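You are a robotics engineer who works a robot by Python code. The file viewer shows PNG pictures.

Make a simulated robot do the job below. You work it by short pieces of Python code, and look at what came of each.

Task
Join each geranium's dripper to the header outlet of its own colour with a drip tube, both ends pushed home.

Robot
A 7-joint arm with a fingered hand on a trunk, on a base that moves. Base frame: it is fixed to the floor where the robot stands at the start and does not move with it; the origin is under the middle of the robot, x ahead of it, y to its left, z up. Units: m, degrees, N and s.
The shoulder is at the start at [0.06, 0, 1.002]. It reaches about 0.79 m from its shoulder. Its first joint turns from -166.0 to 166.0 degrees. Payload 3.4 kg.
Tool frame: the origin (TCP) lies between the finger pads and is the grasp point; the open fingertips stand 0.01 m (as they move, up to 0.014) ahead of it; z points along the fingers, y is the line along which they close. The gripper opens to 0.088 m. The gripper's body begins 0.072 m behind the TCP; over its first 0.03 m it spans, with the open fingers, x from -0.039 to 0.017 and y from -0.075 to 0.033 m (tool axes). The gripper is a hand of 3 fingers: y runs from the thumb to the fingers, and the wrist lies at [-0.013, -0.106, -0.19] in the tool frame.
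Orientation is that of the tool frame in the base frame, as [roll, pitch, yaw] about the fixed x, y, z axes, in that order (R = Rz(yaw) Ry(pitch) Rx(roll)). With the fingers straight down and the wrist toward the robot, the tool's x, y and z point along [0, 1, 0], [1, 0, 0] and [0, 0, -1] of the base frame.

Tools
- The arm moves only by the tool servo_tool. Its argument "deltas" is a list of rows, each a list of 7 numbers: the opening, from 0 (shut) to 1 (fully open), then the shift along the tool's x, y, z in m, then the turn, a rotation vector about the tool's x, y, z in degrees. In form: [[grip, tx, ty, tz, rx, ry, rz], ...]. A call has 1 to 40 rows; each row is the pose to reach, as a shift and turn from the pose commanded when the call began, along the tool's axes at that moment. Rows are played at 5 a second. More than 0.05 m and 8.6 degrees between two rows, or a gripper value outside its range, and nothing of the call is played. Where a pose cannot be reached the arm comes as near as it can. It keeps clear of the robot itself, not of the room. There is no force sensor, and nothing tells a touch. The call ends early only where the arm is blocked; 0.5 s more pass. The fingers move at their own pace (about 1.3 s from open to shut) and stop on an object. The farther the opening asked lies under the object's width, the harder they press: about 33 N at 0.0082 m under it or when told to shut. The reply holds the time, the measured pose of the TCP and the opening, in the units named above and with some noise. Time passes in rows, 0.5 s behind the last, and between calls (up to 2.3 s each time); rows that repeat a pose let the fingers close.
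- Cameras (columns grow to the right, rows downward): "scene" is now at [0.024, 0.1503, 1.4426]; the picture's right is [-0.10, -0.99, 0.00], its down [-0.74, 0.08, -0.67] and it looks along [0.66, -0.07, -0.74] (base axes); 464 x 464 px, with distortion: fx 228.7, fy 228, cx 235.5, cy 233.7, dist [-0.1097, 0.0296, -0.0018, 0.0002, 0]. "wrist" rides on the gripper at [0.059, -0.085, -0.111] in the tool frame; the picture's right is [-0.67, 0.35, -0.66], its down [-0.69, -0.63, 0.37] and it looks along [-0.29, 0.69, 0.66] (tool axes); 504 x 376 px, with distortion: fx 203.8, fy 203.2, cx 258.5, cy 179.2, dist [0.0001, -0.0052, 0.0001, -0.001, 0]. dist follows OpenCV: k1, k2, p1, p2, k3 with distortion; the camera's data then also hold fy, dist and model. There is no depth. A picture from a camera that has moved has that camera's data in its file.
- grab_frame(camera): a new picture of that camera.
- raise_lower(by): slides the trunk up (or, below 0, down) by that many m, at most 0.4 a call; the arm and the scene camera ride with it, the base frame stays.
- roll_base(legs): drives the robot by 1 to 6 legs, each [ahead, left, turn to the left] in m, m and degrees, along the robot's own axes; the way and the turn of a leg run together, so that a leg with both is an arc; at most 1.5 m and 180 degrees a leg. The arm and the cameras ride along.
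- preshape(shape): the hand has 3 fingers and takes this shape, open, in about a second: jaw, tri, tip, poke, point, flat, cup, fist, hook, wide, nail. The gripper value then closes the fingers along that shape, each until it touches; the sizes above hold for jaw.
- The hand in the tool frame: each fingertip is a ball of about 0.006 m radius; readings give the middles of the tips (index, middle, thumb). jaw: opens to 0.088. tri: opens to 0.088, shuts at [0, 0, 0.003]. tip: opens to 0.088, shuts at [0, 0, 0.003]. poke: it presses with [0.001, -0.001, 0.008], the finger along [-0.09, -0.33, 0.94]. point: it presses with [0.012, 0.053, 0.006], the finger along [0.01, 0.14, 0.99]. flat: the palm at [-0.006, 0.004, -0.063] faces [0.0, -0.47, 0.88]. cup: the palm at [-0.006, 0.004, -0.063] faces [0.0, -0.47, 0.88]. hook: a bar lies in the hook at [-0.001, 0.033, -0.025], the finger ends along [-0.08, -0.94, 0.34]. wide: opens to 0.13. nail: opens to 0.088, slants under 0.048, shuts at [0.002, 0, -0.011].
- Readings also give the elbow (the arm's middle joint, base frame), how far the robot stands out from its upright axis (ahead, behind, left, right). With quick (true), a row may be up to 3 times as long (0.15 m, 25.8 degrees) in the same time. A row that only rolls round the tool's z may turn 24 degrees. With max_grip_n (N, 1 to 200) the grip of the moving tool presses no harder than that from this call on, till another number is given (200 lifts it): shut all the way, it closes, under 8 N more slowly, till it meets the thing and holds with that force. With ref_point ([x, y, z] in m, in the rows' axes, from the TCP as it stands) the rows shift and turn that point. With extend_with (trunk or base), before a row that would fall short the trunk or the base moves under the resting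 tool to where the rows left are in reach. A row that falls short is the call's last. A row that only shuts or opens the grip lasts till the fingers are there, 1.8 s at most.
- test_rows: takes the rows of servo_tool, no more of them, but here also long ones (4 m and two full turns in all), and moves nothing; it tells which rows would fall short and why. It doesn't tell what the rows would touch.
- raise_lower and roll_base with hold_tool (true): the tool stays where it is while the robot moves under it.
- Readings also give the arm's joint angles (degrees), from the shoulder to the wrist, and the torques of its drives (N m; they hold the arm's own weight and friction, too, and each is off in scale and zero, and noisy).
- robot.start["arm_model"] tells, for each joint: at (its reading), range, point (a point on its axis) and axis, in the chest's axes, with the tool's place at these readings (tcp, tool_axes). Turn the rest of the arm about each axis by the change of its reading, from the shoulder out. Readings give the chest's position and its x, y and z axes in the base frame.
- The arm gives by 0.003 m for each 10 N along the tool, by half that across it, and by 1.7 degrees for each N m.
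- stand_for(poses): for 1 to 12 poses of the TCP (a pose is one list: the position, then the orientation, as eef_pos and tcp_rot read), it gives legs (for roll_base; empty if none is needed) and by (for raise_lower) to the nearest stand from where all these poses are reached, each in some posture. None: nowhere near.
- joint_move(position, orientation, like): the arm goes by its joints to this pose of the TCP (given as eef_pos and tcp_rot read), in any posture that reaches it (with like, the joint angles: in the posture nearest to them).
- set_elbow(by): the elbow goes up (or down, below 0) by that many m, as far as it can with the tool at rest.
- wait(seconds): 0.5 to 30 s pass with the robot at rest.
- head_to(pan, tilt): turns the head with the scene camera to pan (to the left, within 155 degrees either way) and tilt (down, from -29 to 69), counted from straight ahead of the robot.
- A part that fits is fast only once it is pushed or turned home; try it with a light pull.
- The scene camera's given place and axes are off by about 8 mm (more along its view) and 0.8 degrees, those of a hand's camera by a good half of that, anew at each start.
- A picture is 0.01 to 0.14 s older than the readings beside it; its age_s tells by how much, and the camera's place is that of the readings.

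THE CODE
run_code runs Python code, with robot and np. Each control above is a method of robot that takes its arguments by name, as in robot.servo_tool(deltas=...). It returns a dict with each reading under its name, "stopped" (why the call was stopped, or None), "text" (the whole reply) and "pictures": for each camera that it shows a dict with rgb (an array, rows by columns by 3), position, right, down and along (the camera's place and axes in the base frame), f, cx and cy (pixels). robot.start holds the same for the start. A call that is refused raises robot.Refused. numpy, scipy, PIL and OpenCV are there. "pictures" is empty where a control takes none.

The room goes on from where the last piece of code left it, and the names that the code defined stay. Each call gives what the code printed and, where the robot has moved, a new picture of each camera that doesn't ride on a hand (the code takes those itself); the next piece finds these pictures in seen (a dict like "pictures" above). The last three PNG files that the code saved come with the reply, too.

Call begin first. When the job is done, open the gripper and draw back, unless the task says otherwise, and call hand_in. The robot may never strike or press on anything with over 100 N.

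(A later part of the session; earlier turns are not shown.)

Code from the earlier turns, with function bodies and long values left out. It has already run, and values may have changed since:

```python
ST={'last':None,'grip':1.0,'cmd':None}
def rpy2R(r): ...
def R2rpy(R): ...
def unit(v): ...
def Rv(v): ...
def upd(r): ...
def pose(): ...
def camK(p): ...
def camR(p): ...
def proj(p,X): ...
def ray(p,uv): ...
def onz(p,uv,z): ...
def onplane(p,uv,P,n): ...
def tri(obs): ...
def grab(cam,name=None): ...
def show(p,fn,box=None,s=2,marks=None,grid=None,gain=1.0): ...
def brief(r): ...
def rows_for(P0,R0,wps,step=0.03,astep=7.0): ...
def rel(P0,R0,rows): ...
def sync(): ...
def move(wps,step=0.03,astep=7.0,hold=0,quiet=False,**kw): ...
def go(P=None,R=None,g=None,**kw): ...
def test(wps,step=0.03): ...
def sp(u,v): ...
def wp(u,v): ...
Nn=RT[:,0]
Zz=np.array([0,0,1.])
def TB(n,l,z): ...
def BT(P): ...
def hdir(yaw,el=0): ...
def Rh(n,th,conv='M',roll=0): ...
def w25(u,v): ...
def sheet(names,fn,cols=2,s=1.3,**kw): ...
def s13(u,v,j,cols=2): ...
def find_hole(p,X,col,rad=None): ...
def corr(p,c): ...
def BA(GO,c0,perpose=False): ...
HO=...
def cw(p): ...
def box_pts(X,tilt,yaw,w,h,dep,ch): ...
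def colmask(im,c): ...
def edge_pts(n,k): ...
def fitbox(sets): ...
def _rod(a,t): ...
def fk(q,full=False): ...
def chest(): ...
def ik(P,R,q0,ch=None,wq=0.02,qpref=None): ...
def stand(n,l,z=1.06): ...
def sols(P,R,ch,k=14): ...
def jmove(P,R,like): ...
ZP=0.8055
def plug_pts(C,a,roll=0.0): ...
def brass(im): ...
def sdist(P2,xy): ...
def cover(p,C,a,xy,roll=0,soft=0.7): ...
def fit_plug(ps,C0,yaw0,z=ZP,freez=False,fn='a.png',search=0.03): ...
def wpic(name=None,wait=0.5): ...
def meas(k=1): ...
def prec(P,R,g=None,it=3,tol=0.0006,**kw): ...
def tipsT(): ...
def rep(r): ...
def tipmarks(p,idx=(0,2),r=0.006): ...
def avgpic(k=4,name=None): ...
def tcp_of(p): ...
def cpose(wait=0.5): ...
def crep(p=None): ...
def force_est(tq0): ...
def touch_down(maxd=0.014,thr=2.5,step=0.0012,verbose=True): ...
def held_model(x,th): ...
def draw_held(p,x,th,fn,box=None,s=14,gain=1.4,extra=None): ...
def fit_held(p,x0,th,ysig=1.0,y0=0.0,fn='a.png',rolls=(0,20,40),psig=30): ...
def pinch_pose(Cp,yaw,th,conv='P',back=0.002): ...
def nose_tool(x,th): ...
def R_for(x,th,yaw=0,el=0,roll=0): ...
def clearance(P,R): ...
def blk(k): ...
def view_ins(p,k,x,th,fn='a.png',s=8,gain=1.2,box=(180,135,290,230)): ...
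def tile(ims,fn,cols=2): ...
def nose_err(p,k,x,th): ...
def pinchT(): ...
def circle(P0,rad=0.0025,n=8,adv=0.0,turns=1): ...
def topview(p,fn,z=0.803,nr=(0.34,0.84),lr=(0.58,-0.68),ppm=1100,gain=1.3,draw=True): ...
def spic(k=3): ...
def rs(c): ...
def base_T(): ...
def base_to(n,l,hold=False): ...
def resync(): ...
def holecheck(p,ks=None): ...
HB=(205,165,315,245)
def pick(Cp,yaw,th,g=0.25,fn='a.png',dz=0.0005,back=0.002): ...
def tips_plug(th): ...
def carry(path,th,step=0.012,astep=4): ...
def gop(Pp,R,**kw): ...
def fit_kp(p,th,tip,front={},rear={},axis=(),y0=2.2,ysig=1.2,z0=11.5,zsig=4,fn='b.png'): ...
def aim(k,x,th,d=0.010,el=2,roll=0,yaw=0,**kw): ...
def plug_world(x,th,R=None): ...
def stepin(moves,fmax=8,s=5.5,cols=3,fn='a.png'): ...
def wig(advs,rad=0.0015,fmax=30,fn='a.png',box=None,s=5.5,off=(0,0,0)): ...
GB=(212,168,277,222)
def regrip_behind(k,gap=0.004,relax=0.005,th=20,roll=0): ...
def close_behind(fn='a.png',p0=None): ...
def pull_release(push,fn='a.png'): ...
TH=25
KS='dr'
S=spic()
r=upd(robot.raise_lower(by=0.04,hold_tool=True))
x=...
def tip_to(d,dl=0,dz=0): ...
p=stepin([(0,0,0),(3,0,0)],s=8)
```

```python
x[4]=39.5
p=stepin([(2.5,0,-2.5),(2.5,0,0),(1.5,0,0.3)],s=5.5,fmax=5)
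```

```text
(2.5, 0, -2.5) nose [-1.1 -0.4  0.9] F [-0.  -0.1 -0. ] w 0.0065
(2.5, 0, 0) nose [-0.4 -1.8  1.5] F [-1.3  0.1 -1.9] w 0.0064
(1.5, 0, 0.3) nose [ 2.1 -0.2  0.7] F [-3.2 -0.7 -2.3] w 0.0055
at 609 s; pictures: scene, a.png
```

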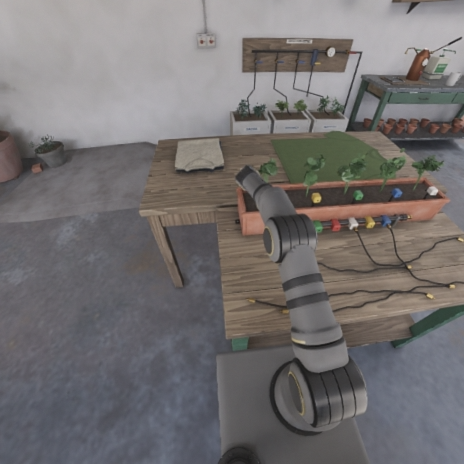

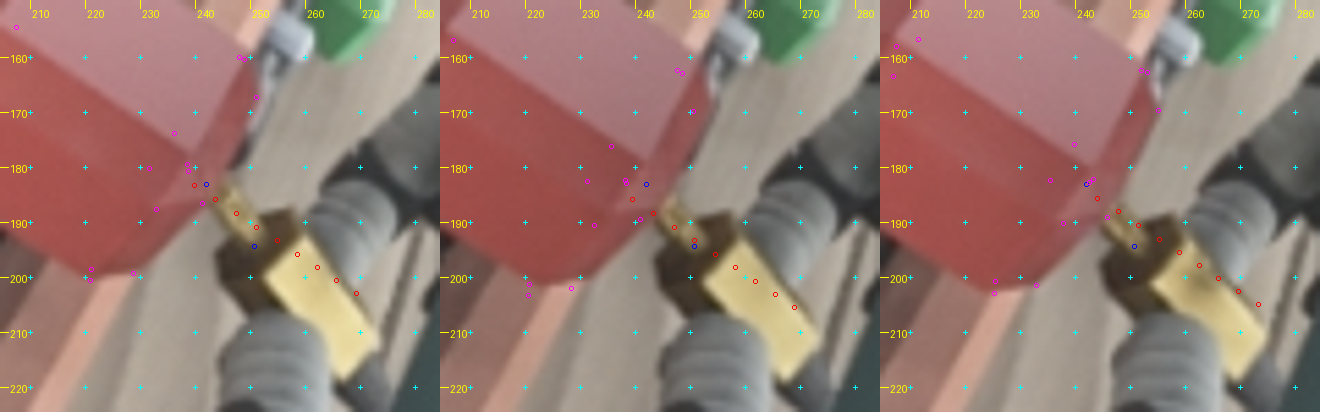

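```python
p=stepin([(0.3,0,2),(0.5,0,2),(0.8,0,2),(1.2,0,1.5),(2,0,0.5),(2,0,0)],s=5.5,fmax=8.5)
```

```text
(0.3, 0, 2) nose [ 2.9 -0.6  1.5] F [-4.4 -0.4 -3.2] w 0.0056
(0.5, 0, 2) nose [2.8 0.1 3.5] F [-6.2 -0.5 -4.5] w 0.0056
(0.8, 0, 2) nose [ 2.1 -1.4  5.7] F [-7.9 -0.8 -4.8] w 0.0056
(1.2, 0, 1.5) nose [3.5 1.6 8. ] F [-5.2  0.  -3.2] w 0.0042
(2, 0, 0.5) nose [5.9 0.2 7.6] F [-9.1 -0.6 -5.1] w 0.0036
at 615 s; pictures: scene, a.png
```

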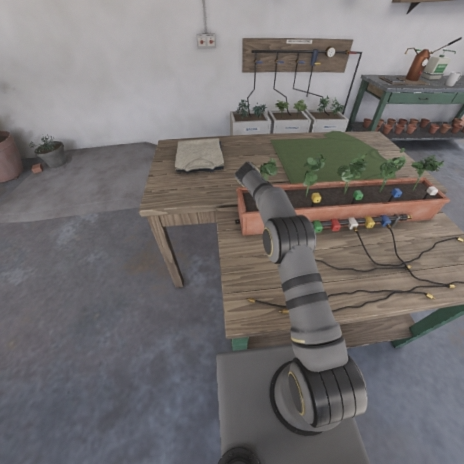

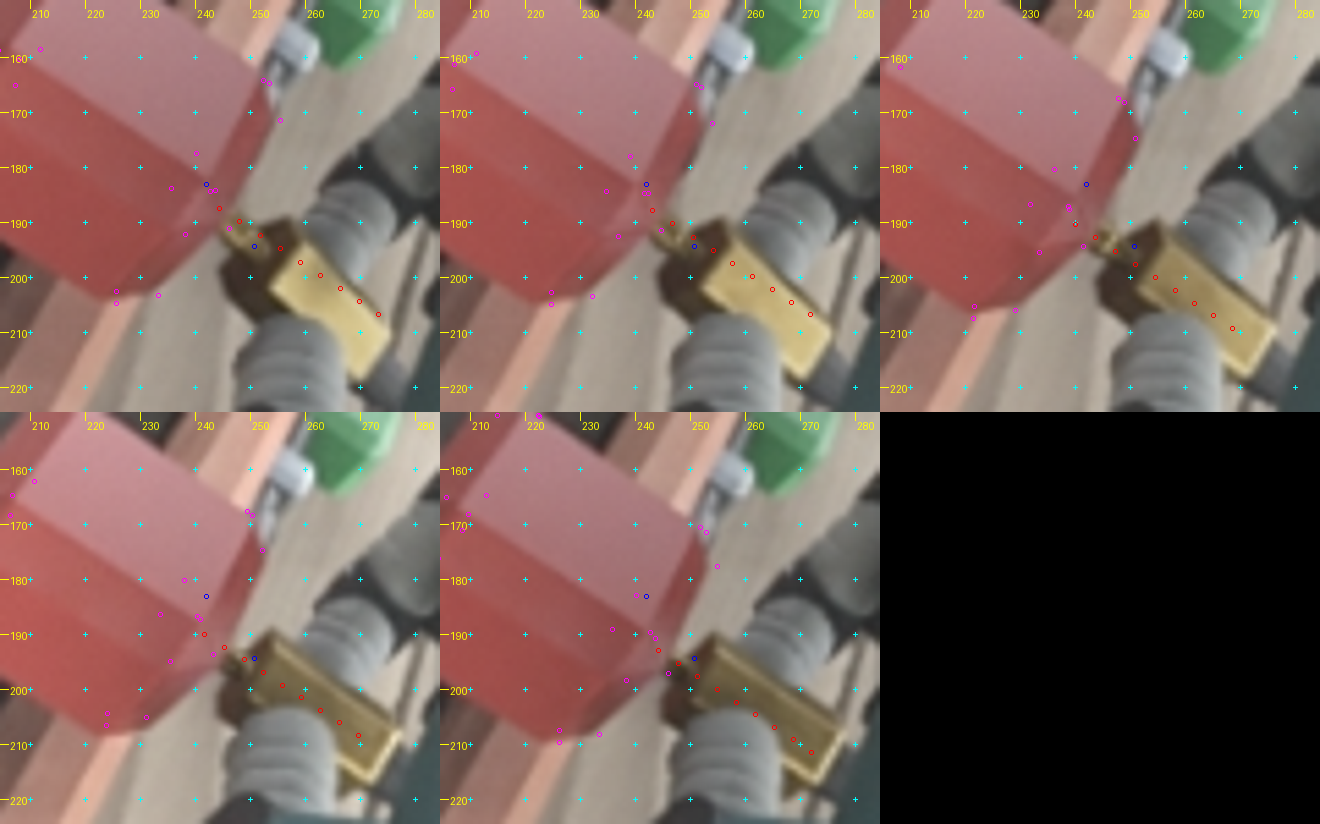

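```python
p=wig([0.002],rad=0.0012,fn='b.png',off=(0,0,-0.0005))
p=regrip_behind('dr'); show(p,'a.png',box=GB,s=9,gain=1.4,grid=10)
```

```text
F [-11.9  -1.1  -4.4] w 0.0034
relaxed [-2.4 -0.1 -3.7]
[0.7648 0.3159 0.9688]
at 624 s; pictures: scene, b.png, a.png
```

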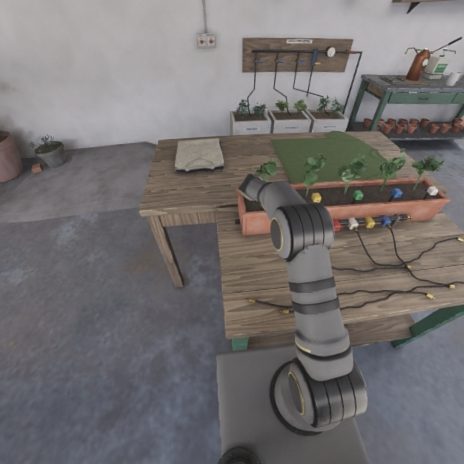

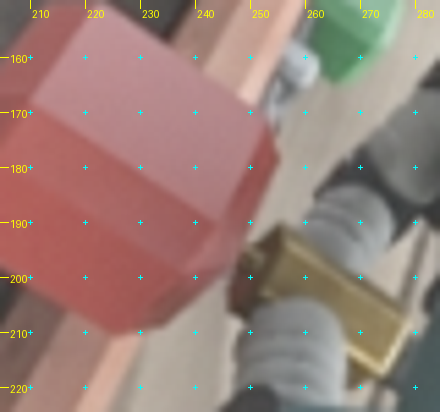

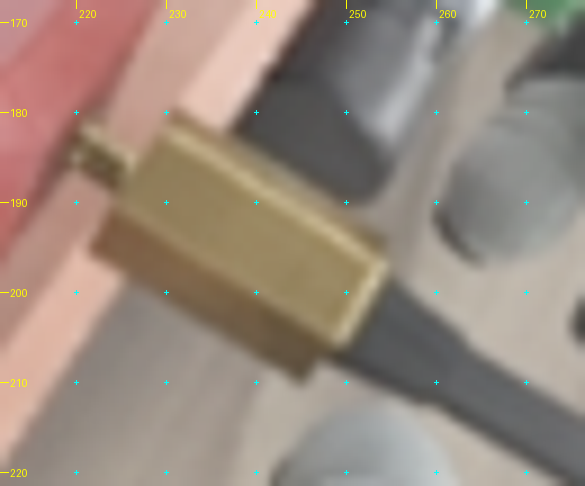

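```python
close_behind(p0=p)
p=wig([0.002,0.003,0.002],rad=0.0025,fmax=21,fn='b.png',box=GB,s=6.5)
```

```text
[-1.5 -2.1 -1.3] 0.0015
[-17.3  -3.4  -5.9] 0.0011
F [-12.3  -3.1  -2.3] w 0.0014
F [-22.6  -2.   -3.1] w 0.0023
at 637 s; pictures: scene, a.png, b.png
```

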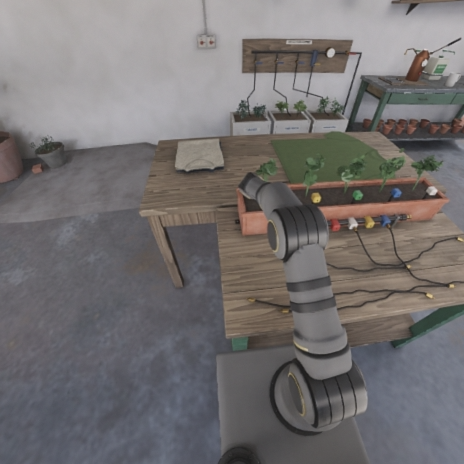

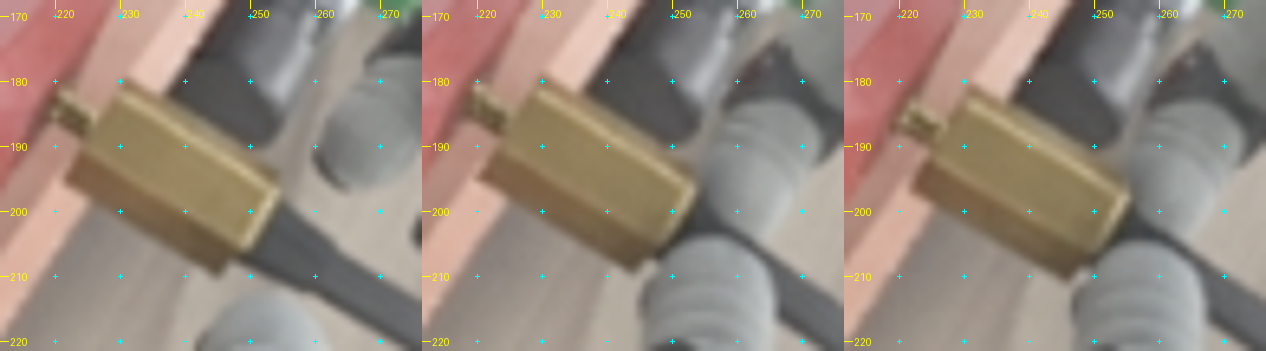

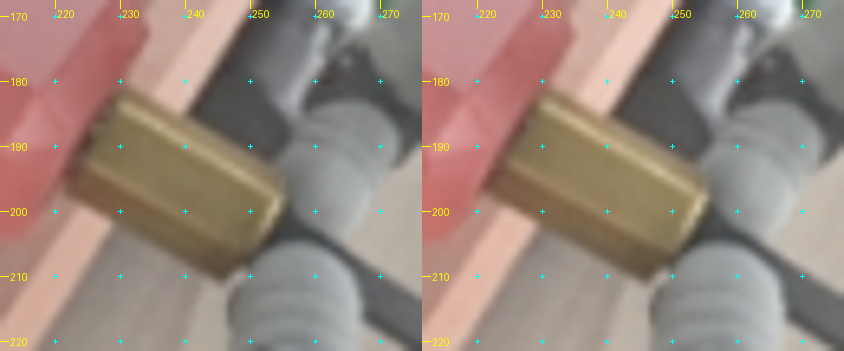

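```python
p=wig([0.0012],rad=0.002,fn='b.png',box=GB,s=6.5)
p=pull_release(0)
r=go(ST['cmd'][0]+TB(-0.01,0,0.04),step=0.008,quiet=True)
r=go(TB(0.62,0.36,1.04),Rh(hdir(-20),25,'P'))
base_to(0.10,0.10)
r=go(TB(0.56,0.2,1.0),Rh(hdir(-80),20,'P')); p=wpic(); show(p,'b.png',s=1.8); S=spic(); topview(S,'c.png')
```

```text
F [-26.2  -1.8  -3.6] w 0.0021
neutral [ 0.  -2.1  0.2]
pull [ 6.7 -2.2  0.9]
t 649.5 P [0.5634 0.4442 1.0406] rpy [-179.8, -24.9, -11.7] err mm [ 1.1 -0.5  0.6] deg [0.2 0.1 0.2] w 0.0272 q [-15.9, 17.5, 1.6, 103.0, 134.2, -73.4, -25.0]
base (array([0.0996, 0.1071]), -0.1999999999999993) None q [-15.9, 17.6, 1.6, 102.8, 134.2, -73.6, -25.2]
t 654.3 P [0.526  0.2772 0.9984] rpy [179.8, -20.2, -71.7] err mm [ 0.3 -0.6 -1.6] deg [-0.2  0.1  0. ] w 0.0272 q [-15.8, 50.3, 9.5, 59.0, 165.0, -112.3, 20.8]
at 655 s; pictures: scene, a.png, b.png, c.png
```

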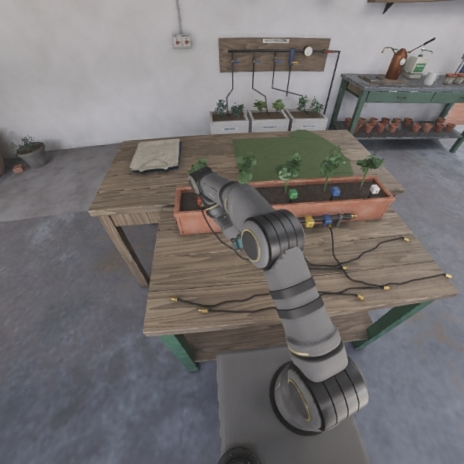

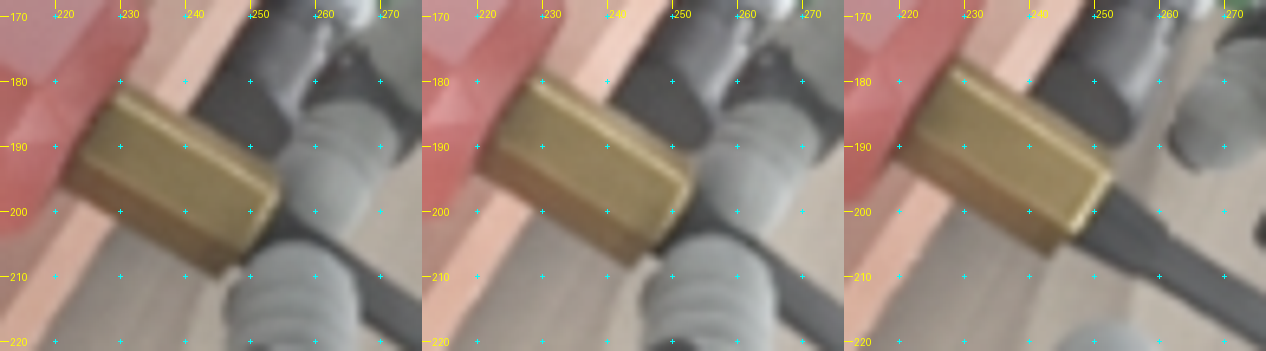

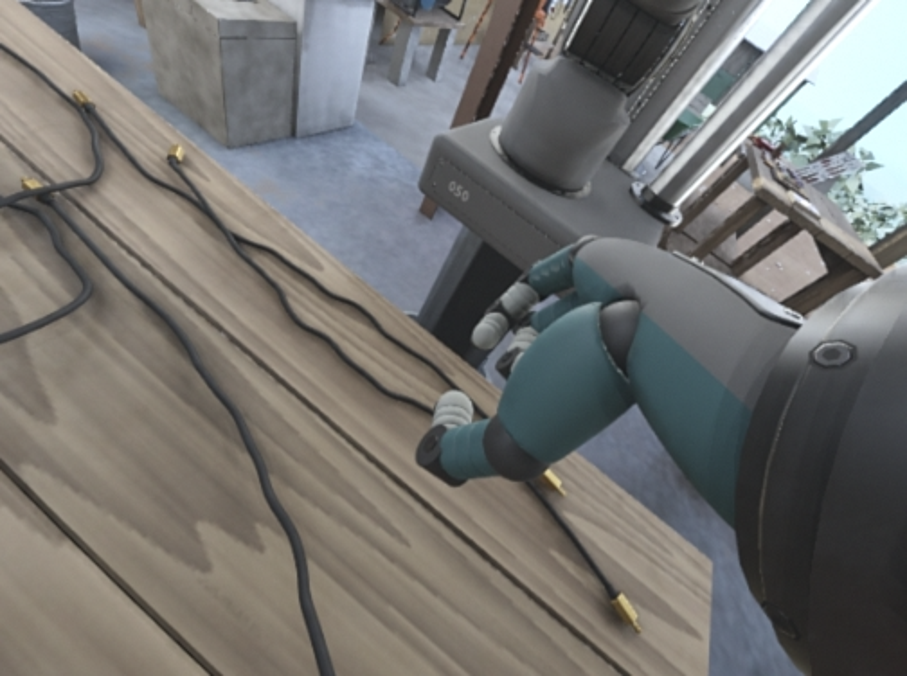

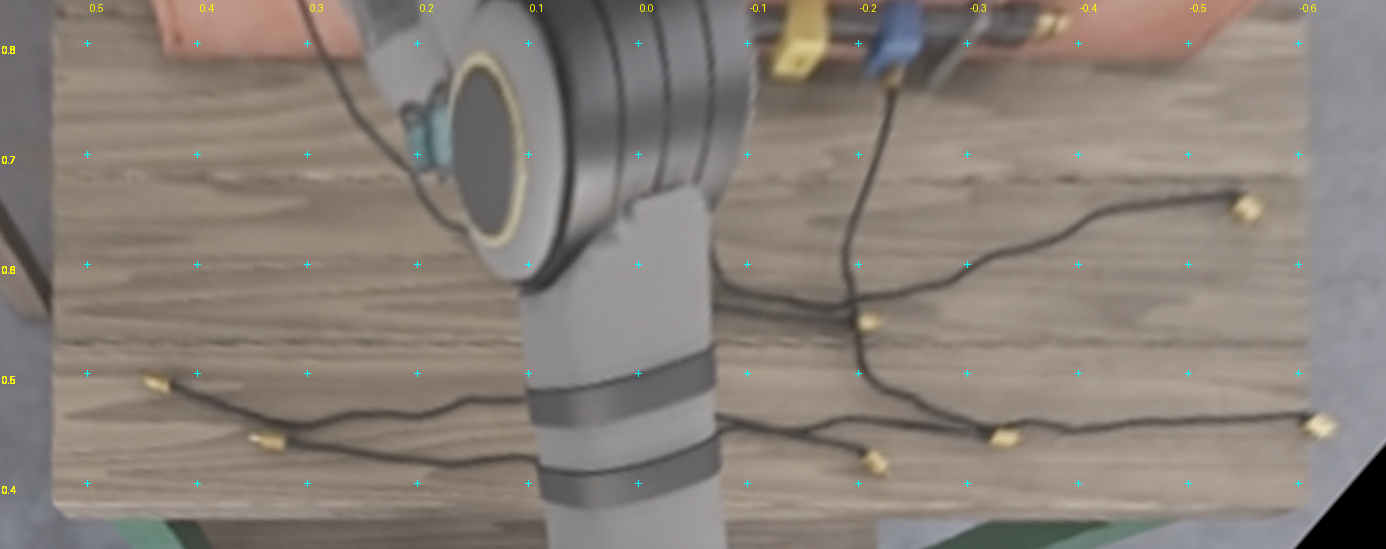

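```python
topview(p,'b.png',nr=(0.38,0.72),lr=(0.3,-0.3),ppm=2000)
r=go(TB(0.52,0.05,1.03),Rh(hdir(-30),20,'P'),0.22,quiet=True)
r=jmove(TB(0.55,0.0,0.98),Rh(hdir(90),15,'P'),[10,20,5,120,100,30,-80])
r=go(TB(0.57,0.0,0.88),Rh(hdir(80),15,'P')); p=wpic(); topview(p,'a.png',nr=(0.38,0.72),lr=(0.3,-0.3),ppm=2000)
```

```text
ik [ 19.  10. -12. 124.  63.  35. -75.] 0.0005196656015814532
{'t': 659.7, 'eef_pos': [0.5435, 0.0776, 0.9804], 'tcp_rot': [179.9, -14.9, 98.4], 'width': 0.019, 'stopped': None, 'joint angles': [18.4, 10.7, -12.8, 122.9, 62.9, 35.7, -75.3]}
err [-0.9 -0.8  0.4] [-0.1 -0.1  0.2]
t 661.3 P [0.5649 0.0814 0.8785] rpy [179.9, -15.1, 88.5] err mm [ 0.7  0.1 -1.5] deg [ 0.1 -0.1  0.3] w 0.019 q [21.0, 27.7, -5.8, 123.4, 102.2, 24.6, -106.4]
at 662 s; pictures: scene, b.png, a.png
```

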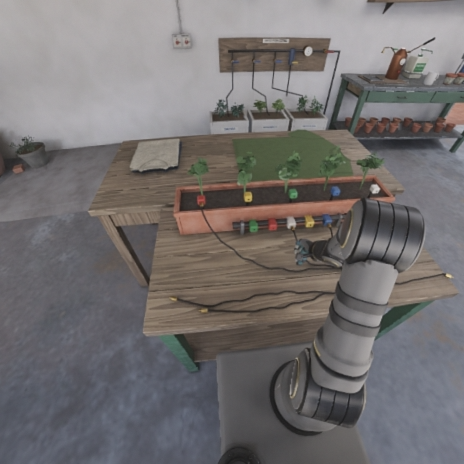

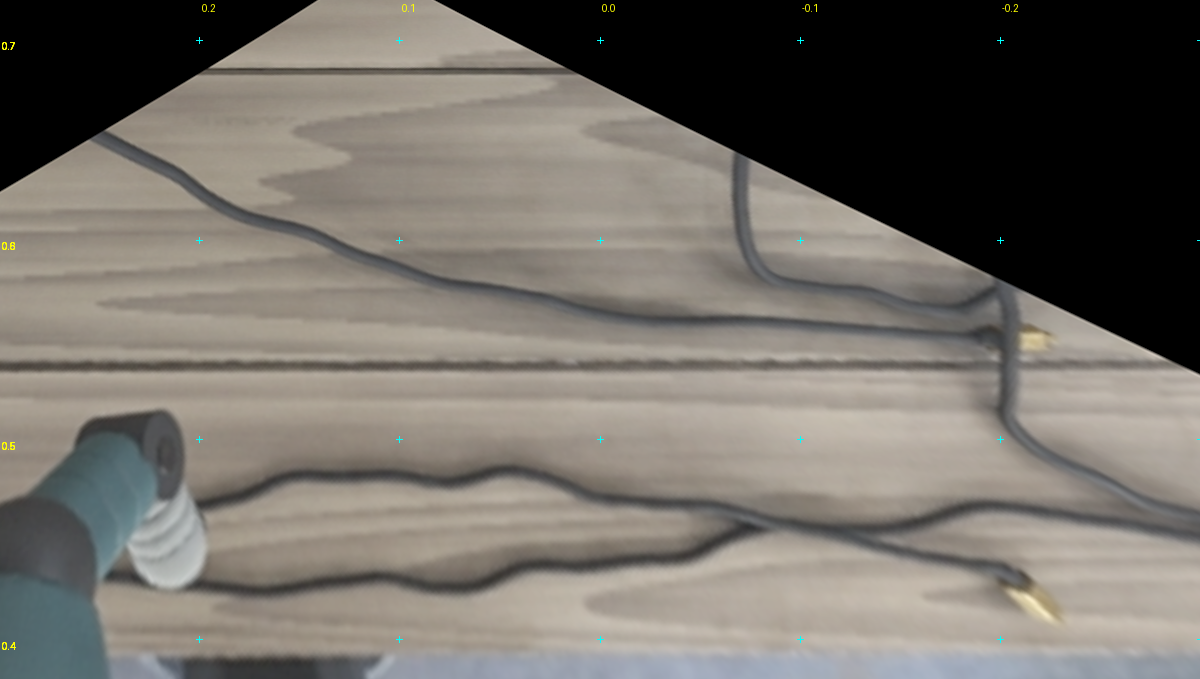

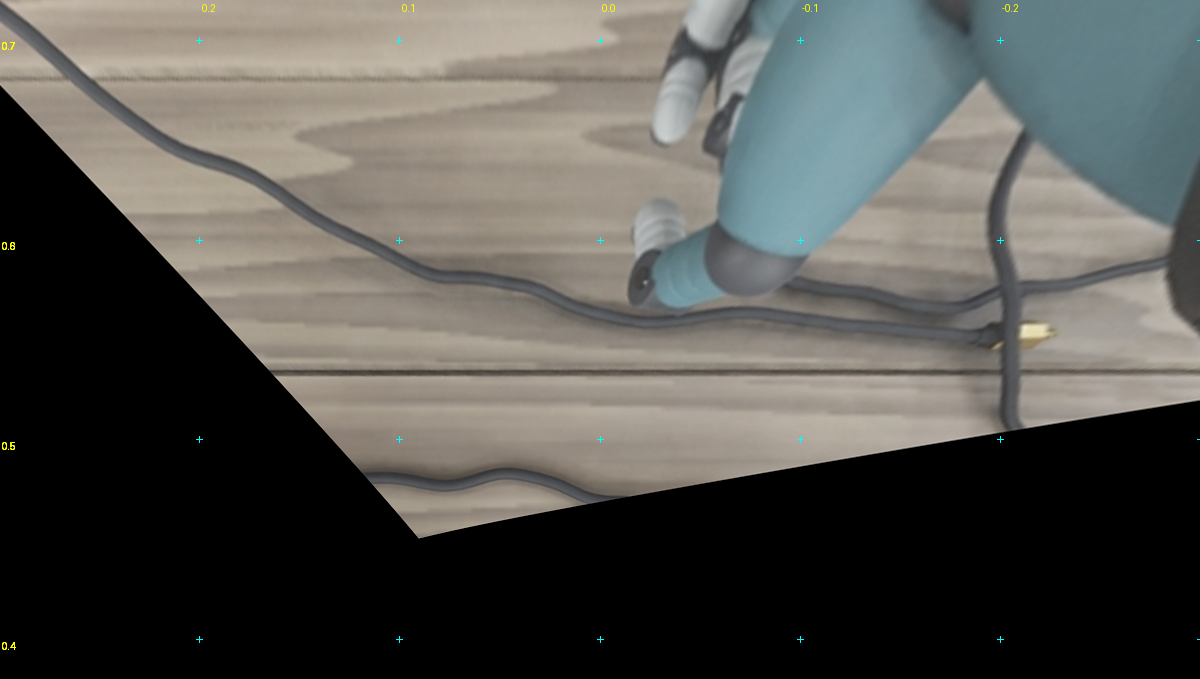

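```python
def grab_tube(n,l,yaw,th=15,conv='P',f=6):
    Pg,Rg=pinch_pose(TB(n,l,0.8055),yaw,th,conv=conv,back=0)
    go(Pg+Zz*0.03,Rg,0.22,quiet=True); go(Pg,step=0.006,hold=1,quiet=True); p0=wpic(wait=0)
    r=go(g=0.0,hold=8,quiet=True,max_grip_n=f); p1=wpic(); rep(ST['last']); return [p0,p1]
def drop_tube():
    go(g=0.24,hold=2,quiet=True); go(ST['cmd'][0]+Zz*0.05,step=0.01,quiet=True)
ps=grab_tube(0.560,-0.015,90)
P0=ST['cmd'][0].copy()
r=move([(P0+TB(-0.005,0.06,0.008),ST['cmd'][1],0),(P0+TB(-0.018,0.225,0.008),ST['cmd'][1],0),(P0+TB(-0.018,0.228,0.002),ST['cmd'][1],0)],step=0.012); ps.append(wpic())
drop_tube(); ps.append(wpic())
sheet(ps,'a.png',s=1.2)
r=go(TB(0.50,0.10,0.98),Rh(hdir(90),15,'P'),quiet=True); r=go(TB(0.52,-0.15,1.0),Rh(hdir(45),15,'P'));  topview(spic(),'b.png')
```

```text
[561.  -14.1 794.4] [561.  -12.8 795.5] [[565.4, -12.6, 806.0], [551.1, -13.2, 807.2]] [[3.0, 4.4, -10.1], [2.7, -9.9, -11.4]] 0.0001 [-10.92, -2.57]
t 671.7 P [0.507  0.2895 0.7961] rpy [-180.0, -15.1, 97.9] err mm [ 0.1  0.3 -0.3] deg [ 0.1  0.  -0.3] w 0.0 q [-22.3, 41.0, -12.1, 129.9, 160.9, 31.7, -138.9]
t 679.8 P [ 0.5373 -0.0735  1.0002] rpy [-179.8, -15.1, 53.2] err mm [1.2 0.8 0.2] deg [0.2 0.1 0.1] w 0.0207 q [15.5, 9.0, -28.5, 121.6, 51.7, 18.8, -37.3]
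at 680 s; pictures: scene, a.png, b.png
```

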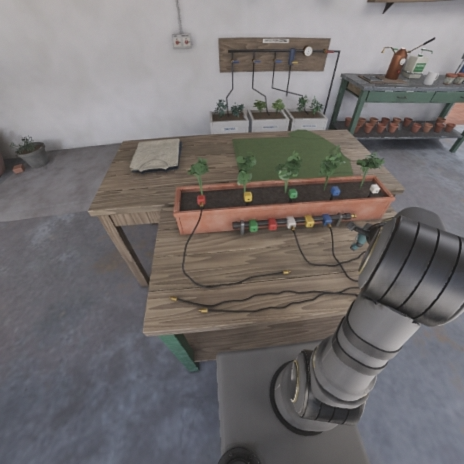

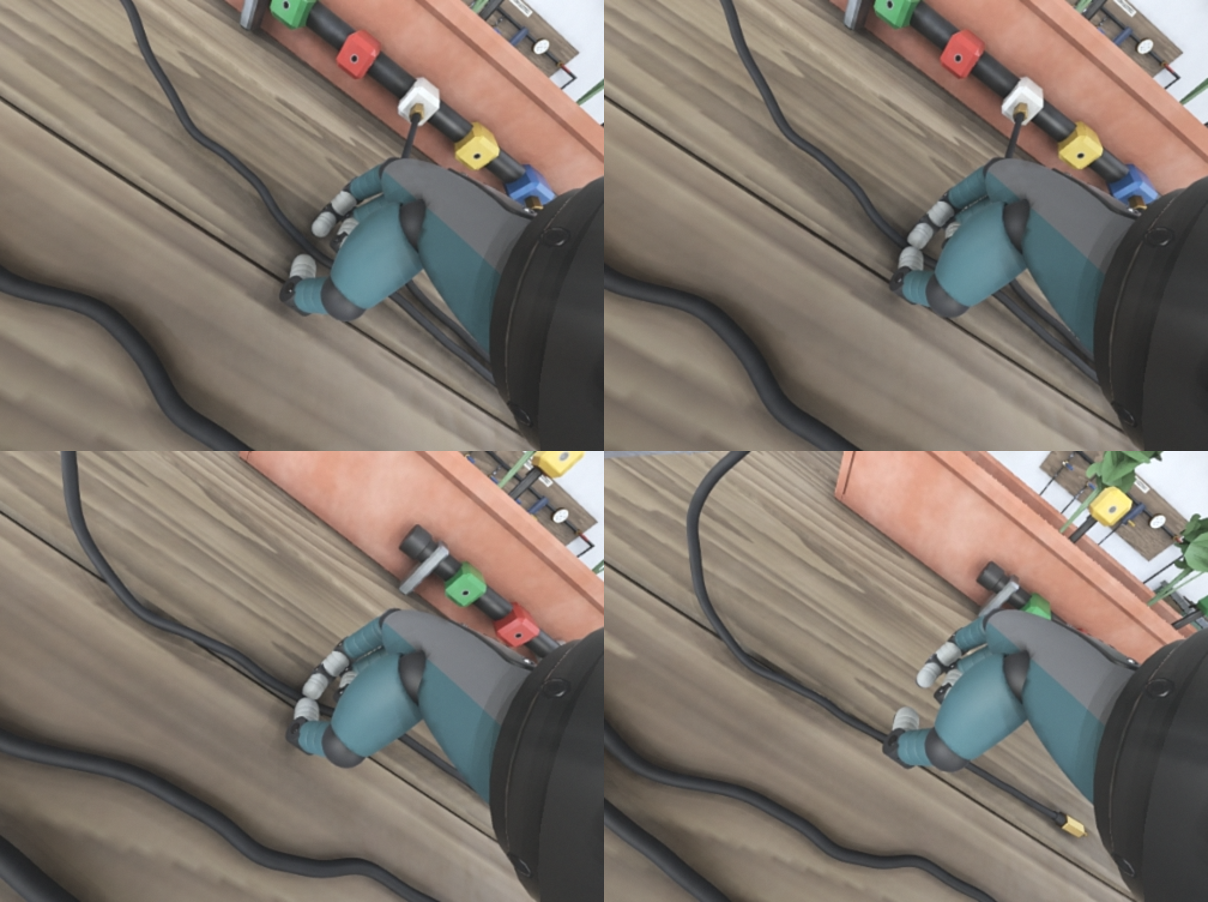

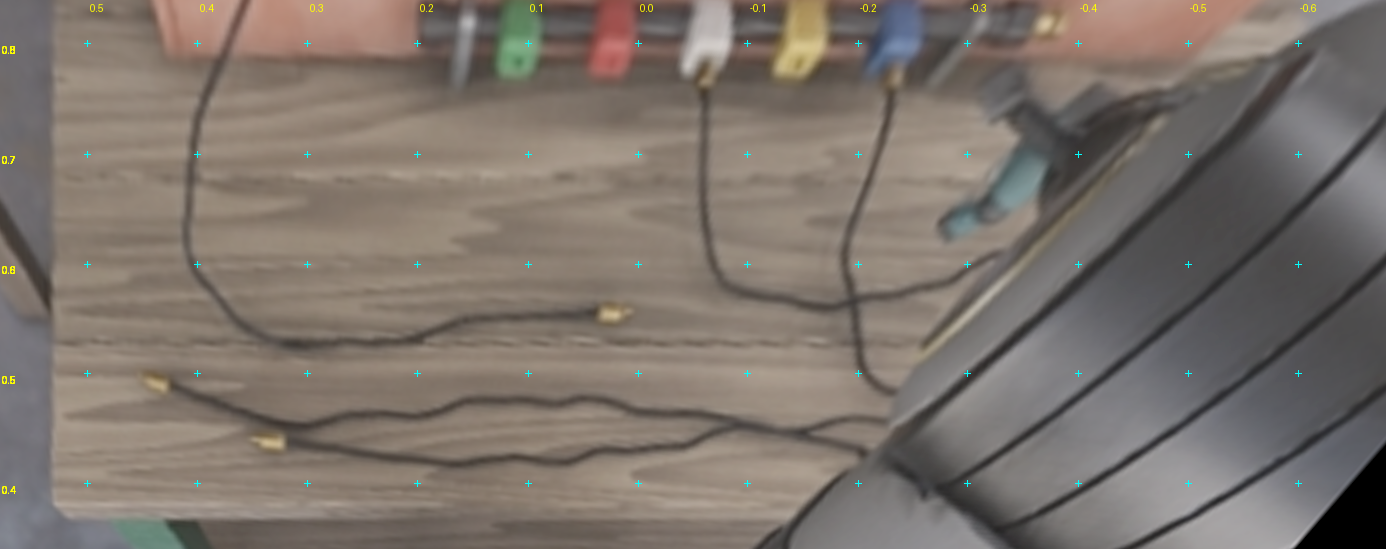

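```python
TH=25
r=go(TB(0.54,0.0,1.02),Rh(hdir(20),TH,'P'),0.25,quiet=True)
r=jmove(TB(0.556,0.06,0.97),Rh(hdir(-90),TH,'P'),[10,50,10,80,140,-90,30])
r=go(TB(0.556,0.06,0.845),Rh(hdir(-90),TH,'P'),0.25); p=wpic(); Cp,yaw=fit_plug(p,TB(0.556,0.025,ZP),-90,fn='b.png')
p=pick(Cp,yaw,TH,g=0.25,back=0.003,dz=0.001); tips_plug(TH)
```

```text
ik [   6.   48.   19.   71.  153. -106.   23.] 0.0002075077408616992
{'t': 685.9, 'eef_pos': [0.5419, 0.1405, 0.9696], 'tcp_rot': [-179.6, -24.9, -81.8], 'width': 0.0207, 'stopped': None, 'joint angles': [7.2, 48.3, 20.1, 71.3, 152.3, -105.3, 23.6]}
err [ 0.1  1.8 -0.4] [ 0.2 -0.3  0.2]
t 687.4 P [0.5422 0.139  0.8456] rpy [-180.0, -25.1, -81.6] err mm [0.4 0.3 0.6] deg [-0.1 -0.   0.2] w 0.0207 q [6.0, 64.0, 18.4, 68.4, 149.4, -93.5, 27.5]
plug [0.5597 0.027  0.8055] yaw -86.1 cost 5.8
cmd [558.7  27.1 800.7] cam-cmd [-0.   1.8 -0.7] [-0.08  0.02 -0.13] read-cmd [-0.4  0.7 -0.2] w 0.0207 tq [0.26, -15.06, 1.85, -4.75, -0.23, -0.41, 0.04]
cmd [558.7  27.1 795.7] cam-cmd [ 0.1  0.6 -1.7] [ 0.04 -0.06 -0.07] read-cmd [0.6 0.4 0.7] w 0.0211 tq [1.13, -14.25, 1.54, -3.2, -0.1, -0.26, 0.01]
[558.7  27.1 795.7] [559.3  27.4 796.4] [[542.6, 29.0, 806.1], [576.0, 32.1, 807.5]] [[1.6, 16.6, -10.0], [1.5, -17.0, -11.5]] 0.0211 [-14.25, -3.2]
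F [1.6 1.  2.2]
[558.7  27.1 795.7] [558.   27.  795.3] [[548.2, 28.1, 806.7], [570.8, 31.2, 806.9]] [[3.2, 9.7, -11.1], [1.9, -13.1, -11.9]] 0.0104 [-14.7, -3.99]
[558.7  27.1 798.7] [558.7  27.  799.5] [[549.8, 27.8, 809.1], [571.6, 29.5, 810.3]] [[2.8, 8.8, -9.3], [3.1, -13.1, -10.5]] 0.0087 [-15.66, -4.52]
tips (nose,left,up) [[-1.4, -8.8, 9.6], [-1.6, 13.1, 10.8]] mid [-1.5  2.2 10.2]
at 695 s; pictures: scene, b.png, a.png, c.png
```

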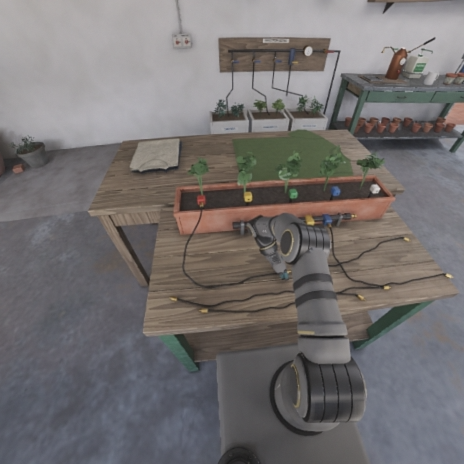

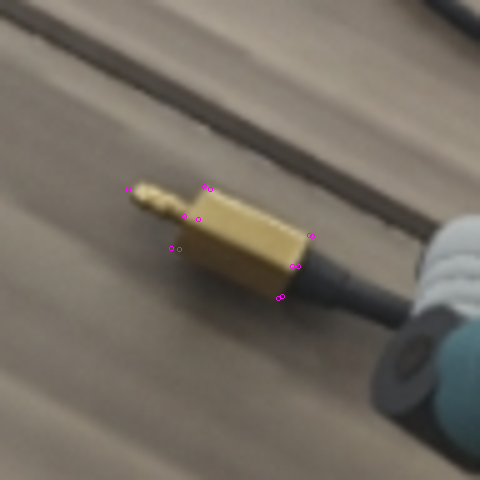

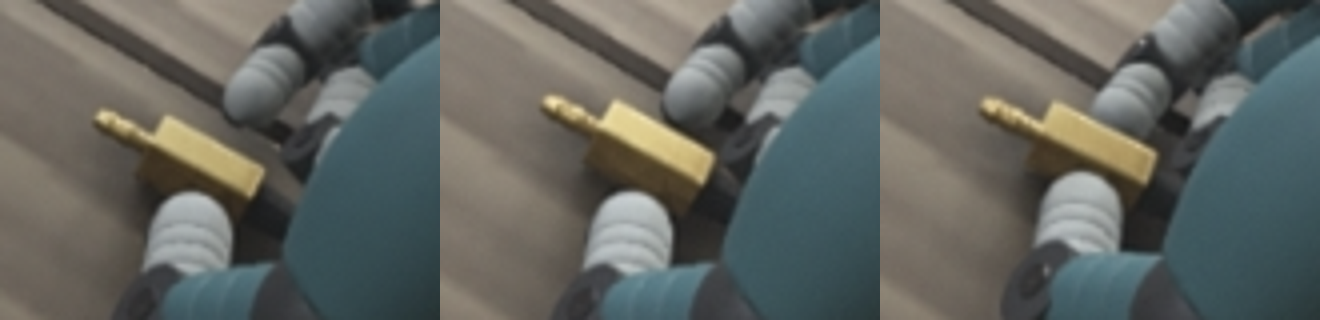

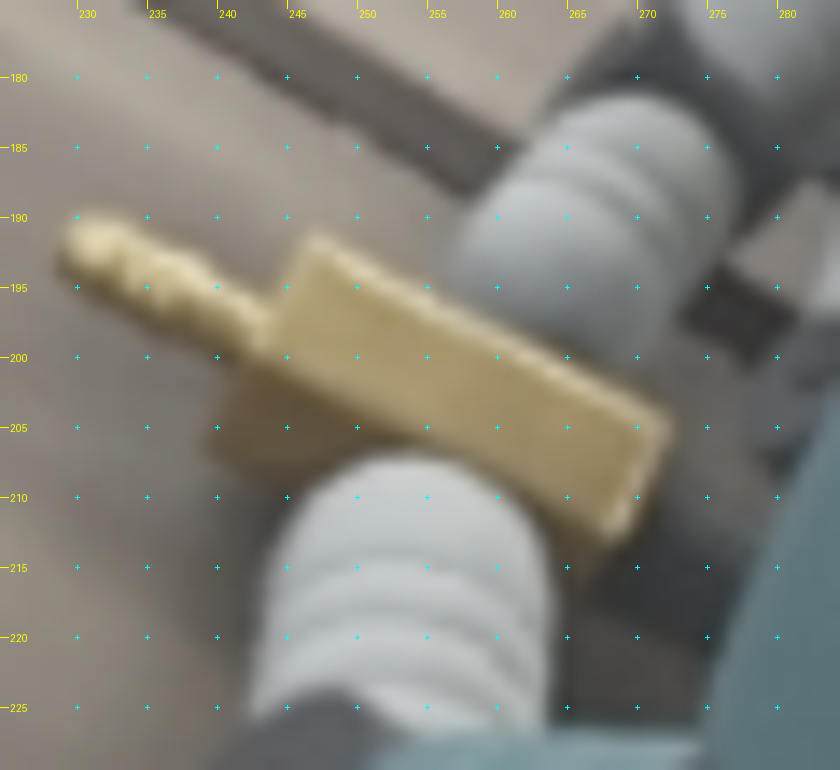

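```python
ps=[]
for f in (12,17):
    r=go(g=0.0,hold=4,quiet=True,max_grip_n=f); ps.append(wpic()); print(r['width'])
if r['width']>0.002:
    ps+=carry([(0.58,0.025,0.815,-70),(0.62,0.03,0.825,-40),(0.66,0.038,0.832,-15),(0.693,0.039,0.838,0)],TH)
tile([show(q,None,box=HB,s=4) for q in ps],'a.png',cols=3)
p=avgpic(); holecheck(p,['hr','hg']); tips_plug(TH); show(p,'c.png',box=(225,175,285,230),s=14,gain=1.5,grid=5)
```

```text
0.0082
0.0065
(0.58, 0.025, 0.815, -70) 0.0065 [  6.  66.  17.  71. 137. -85.  15.]
(0.62, 0.03, 0.825, -40) 0.0064 [  4.  59.  16.  82. 121. -73.   2.]
(0.66, 0.038, 0.832, -15) 0.0064 [  4.  54.  15.  90. 106. -59.  -8.]
(0.693, 0.039, 0.838, 0) 0.0061 [  6.  54.  14.  90.  98. -50. -17.]
hr [0.2 0.4]; hg [-0.1  0.7]; 
tips (nose,left,up) [[-1.5, -8.2, 10.9], [-2.3, 12.5, 11.5]] mid [-1.9  2.1 11.2]
at 705 s; pictures: scene, a.png, c.png
```

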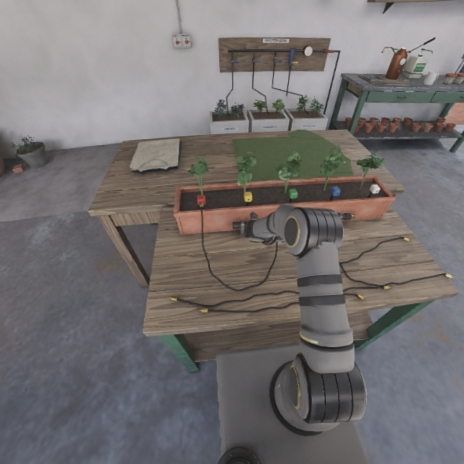

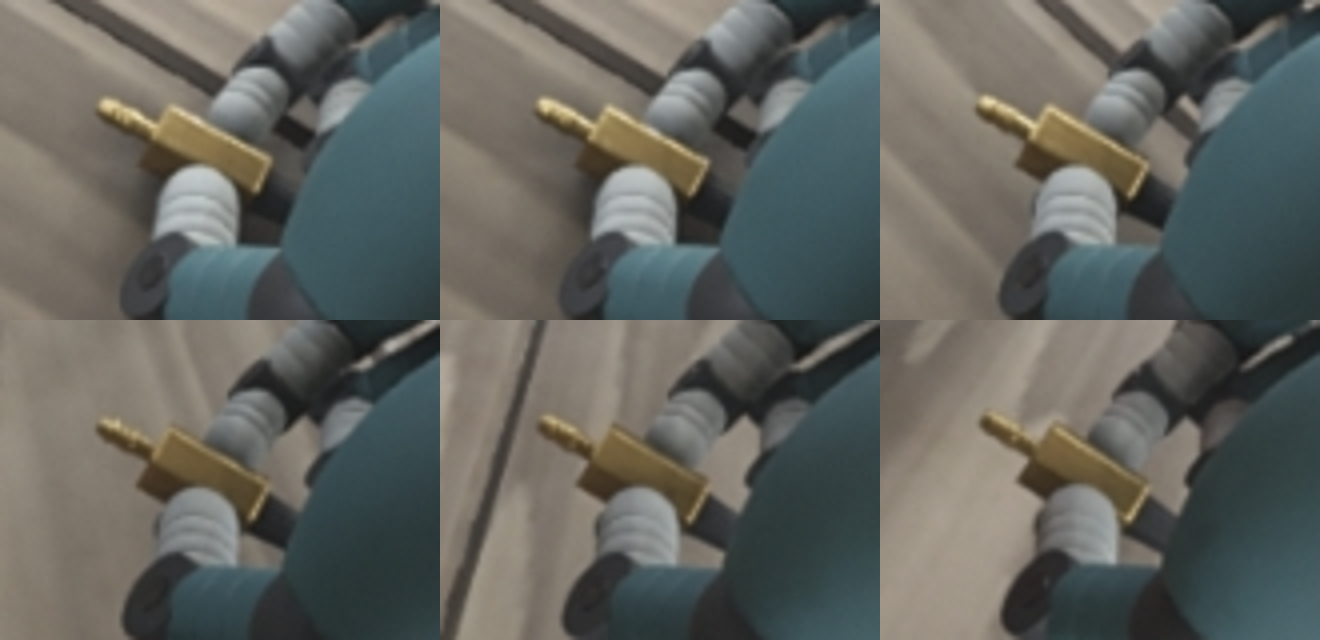

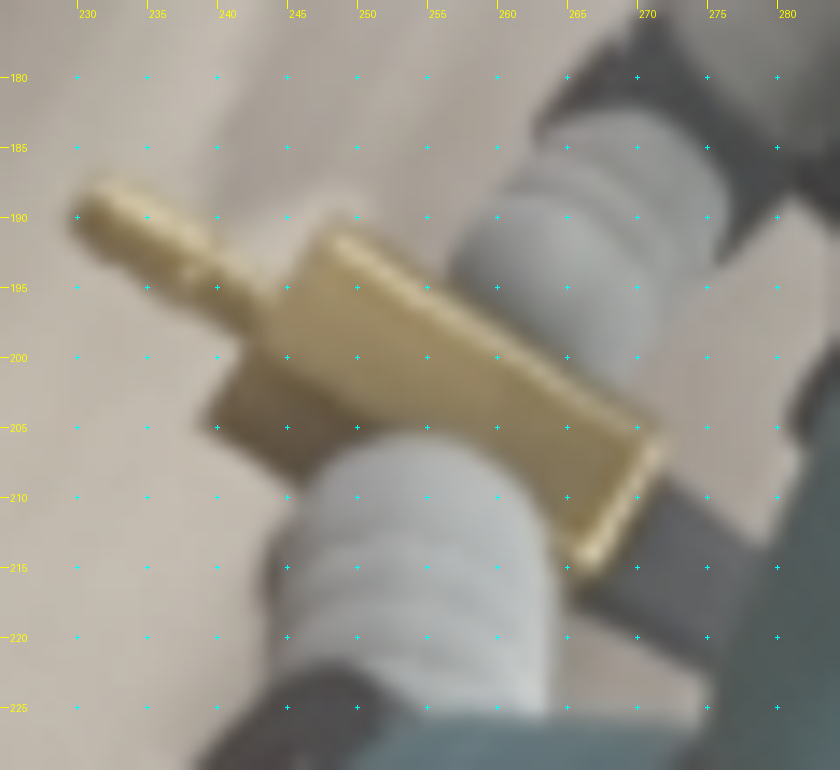

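```python
x=fit_kp(p,TH,tip=(230.5,189.1),front={0:(248.6,189.6),1:(247.7,190.8),2:(243,198.7),3:(238.8,204.7)},rear={0:(271.5,204.3),1:(271.9,206.2),2:(266.8,215)},axis=[(242.5,196.3),(273,216)],y0=1.8,z0=11.2,zsig=2,fn=None)
KS='hr'
p=aim(KS,x,TH,el=max(2,x[4]-6),d=0.008); plug_world(x,TH)
```

```text
held [  0.8   1.5  10.   -1.5   5.2 -18.9] sd [0.2 0.7 0.9 1.5 1.9 2.4] cost 2.3
{'cam': [0.744, 0.127, 0.965], 'wrist': [0.649, 0.142, 1.011], 'body': [0.718, 0.057, 0.925]}
cmd [715.7  37.9 839.3] cam-cmd [-1.3  0.5 -0.8] [ 0.06 -0.07 -0.22] read-cmd [-0.1  0.5 -0.5] w 0.006 tq [0.6, -15.71, 1.74, -5.18, -0.46, -0.24, 0.01]
nose err [-9.3  0.4 -0.8] [7.3, 57.4, 16.5, 81.0, 102.9, -51.4, -27.6]
plug yaw, pitch [0. 2.] cmd nose err [-8.  0.  0.]
at 708 s; pictures: scene, a.png
```

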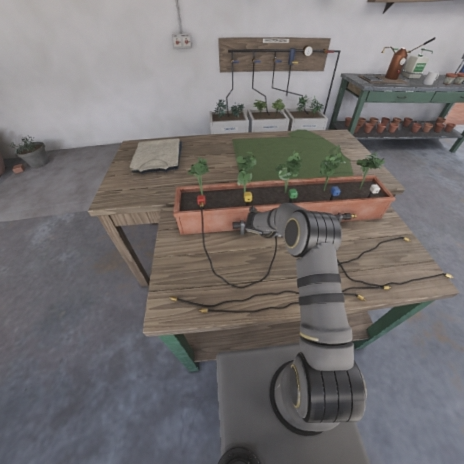

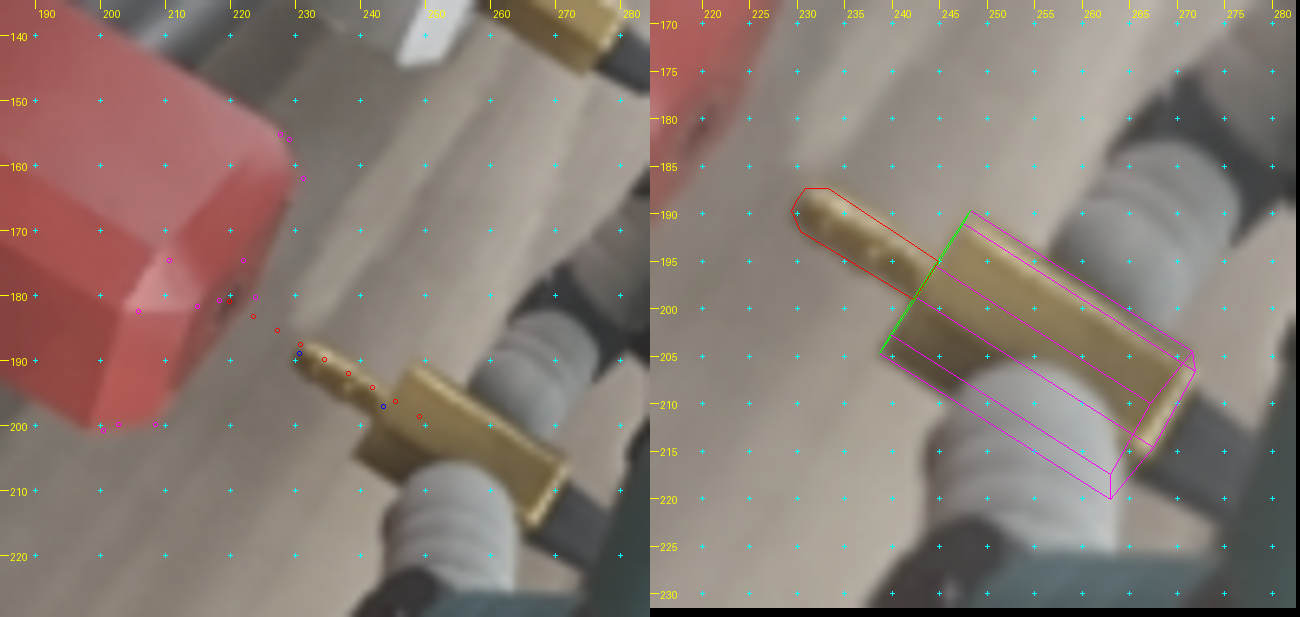

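```python
ST['tq0']=ST['last']['joint torques']
p=stepin([(5,-0.4,0.5),(3,0,0),(2,0,0),(2,0,0),(2,0,0.3),(2,0,0)],fmax=8.5)
```

```text
(5, -0.4, 0.5) nose [-5.2 -0.8 -0.1] F [-0.2 -0.  -0. ] w 0.006
(3, 0, 0) nose [-1.6  0.  -0.9] F [ 0.1 -0.1 -0.3] w 0.006
(2, 0, 0) nose [ 0.5  0.  -0.7] F [-1.9 -0.5 -0.5] w 0.006
(2, 0, 0) nose [ 2.  -0.4  0.5] F [-5.5 -1.3 -1. ] w 0.0066
(2, 0, 0.3) nose [ 3.4 -2.2 -0.1] F [-6.6 -1.  -1.9] w 0.0065
(2, 0, 0) nose [ 3.9 -2.2  1.3] F [-9.5 -0.3 -0.4] w 0.0065
at 715 s; pictures: scene, a.png
```

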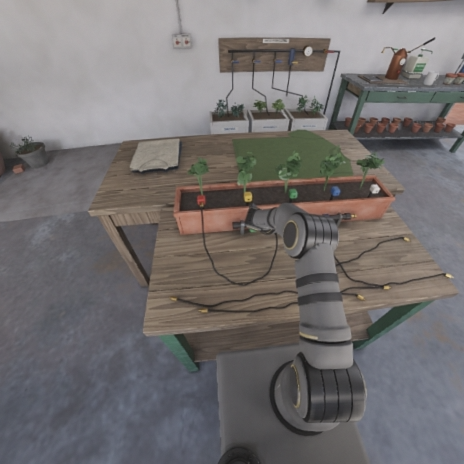

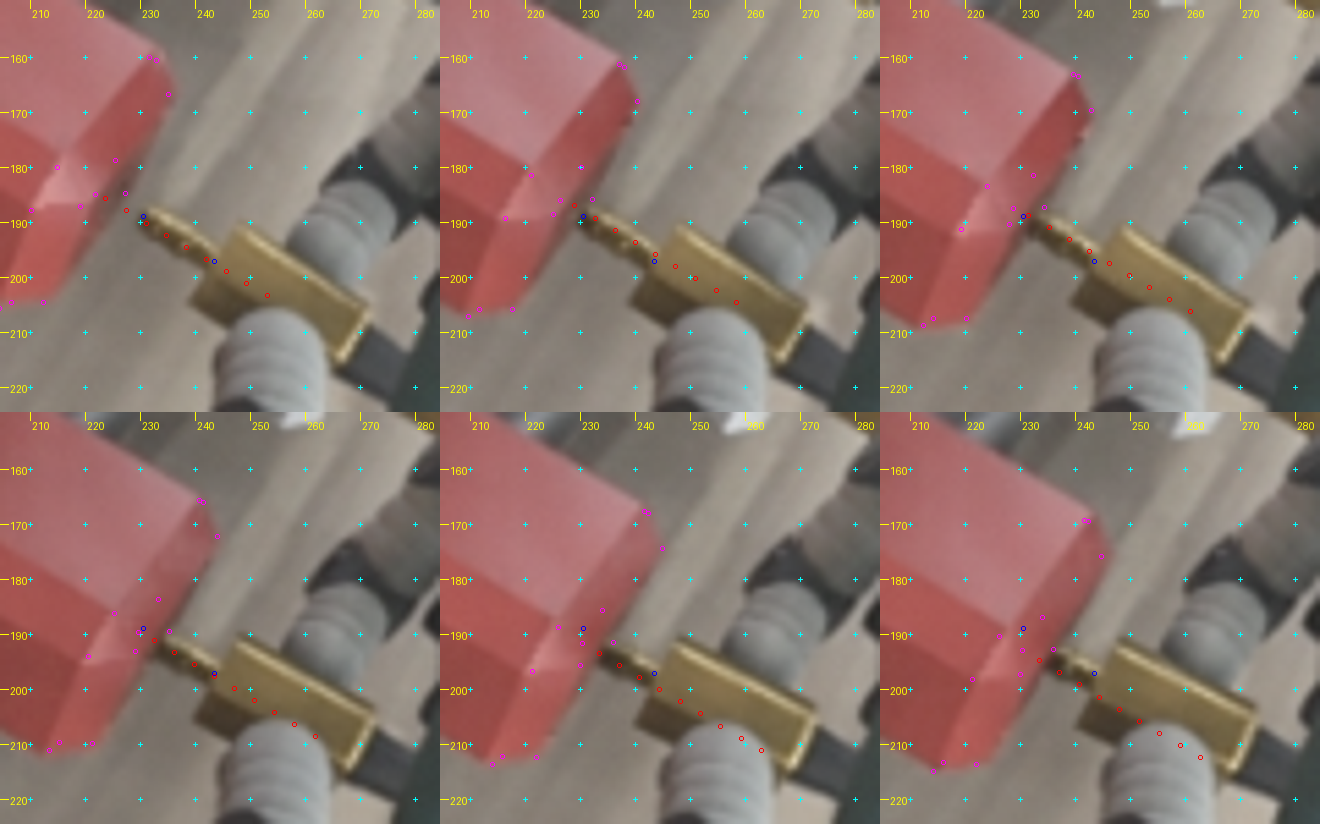

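```python
p=wig([0.0015,0.002,0.002],rad=0.0015,off=(0,0.0012,-0.0008),fmax=13)
```

```text
F [-11.   -1.3  -1.8] w 0.0064
F [-12.4  -0.7  -1.4] w 0.0066
F [-14.5  -1.   -2. ] w 0.0066
at 724 s; pictures: scene, a.png
```

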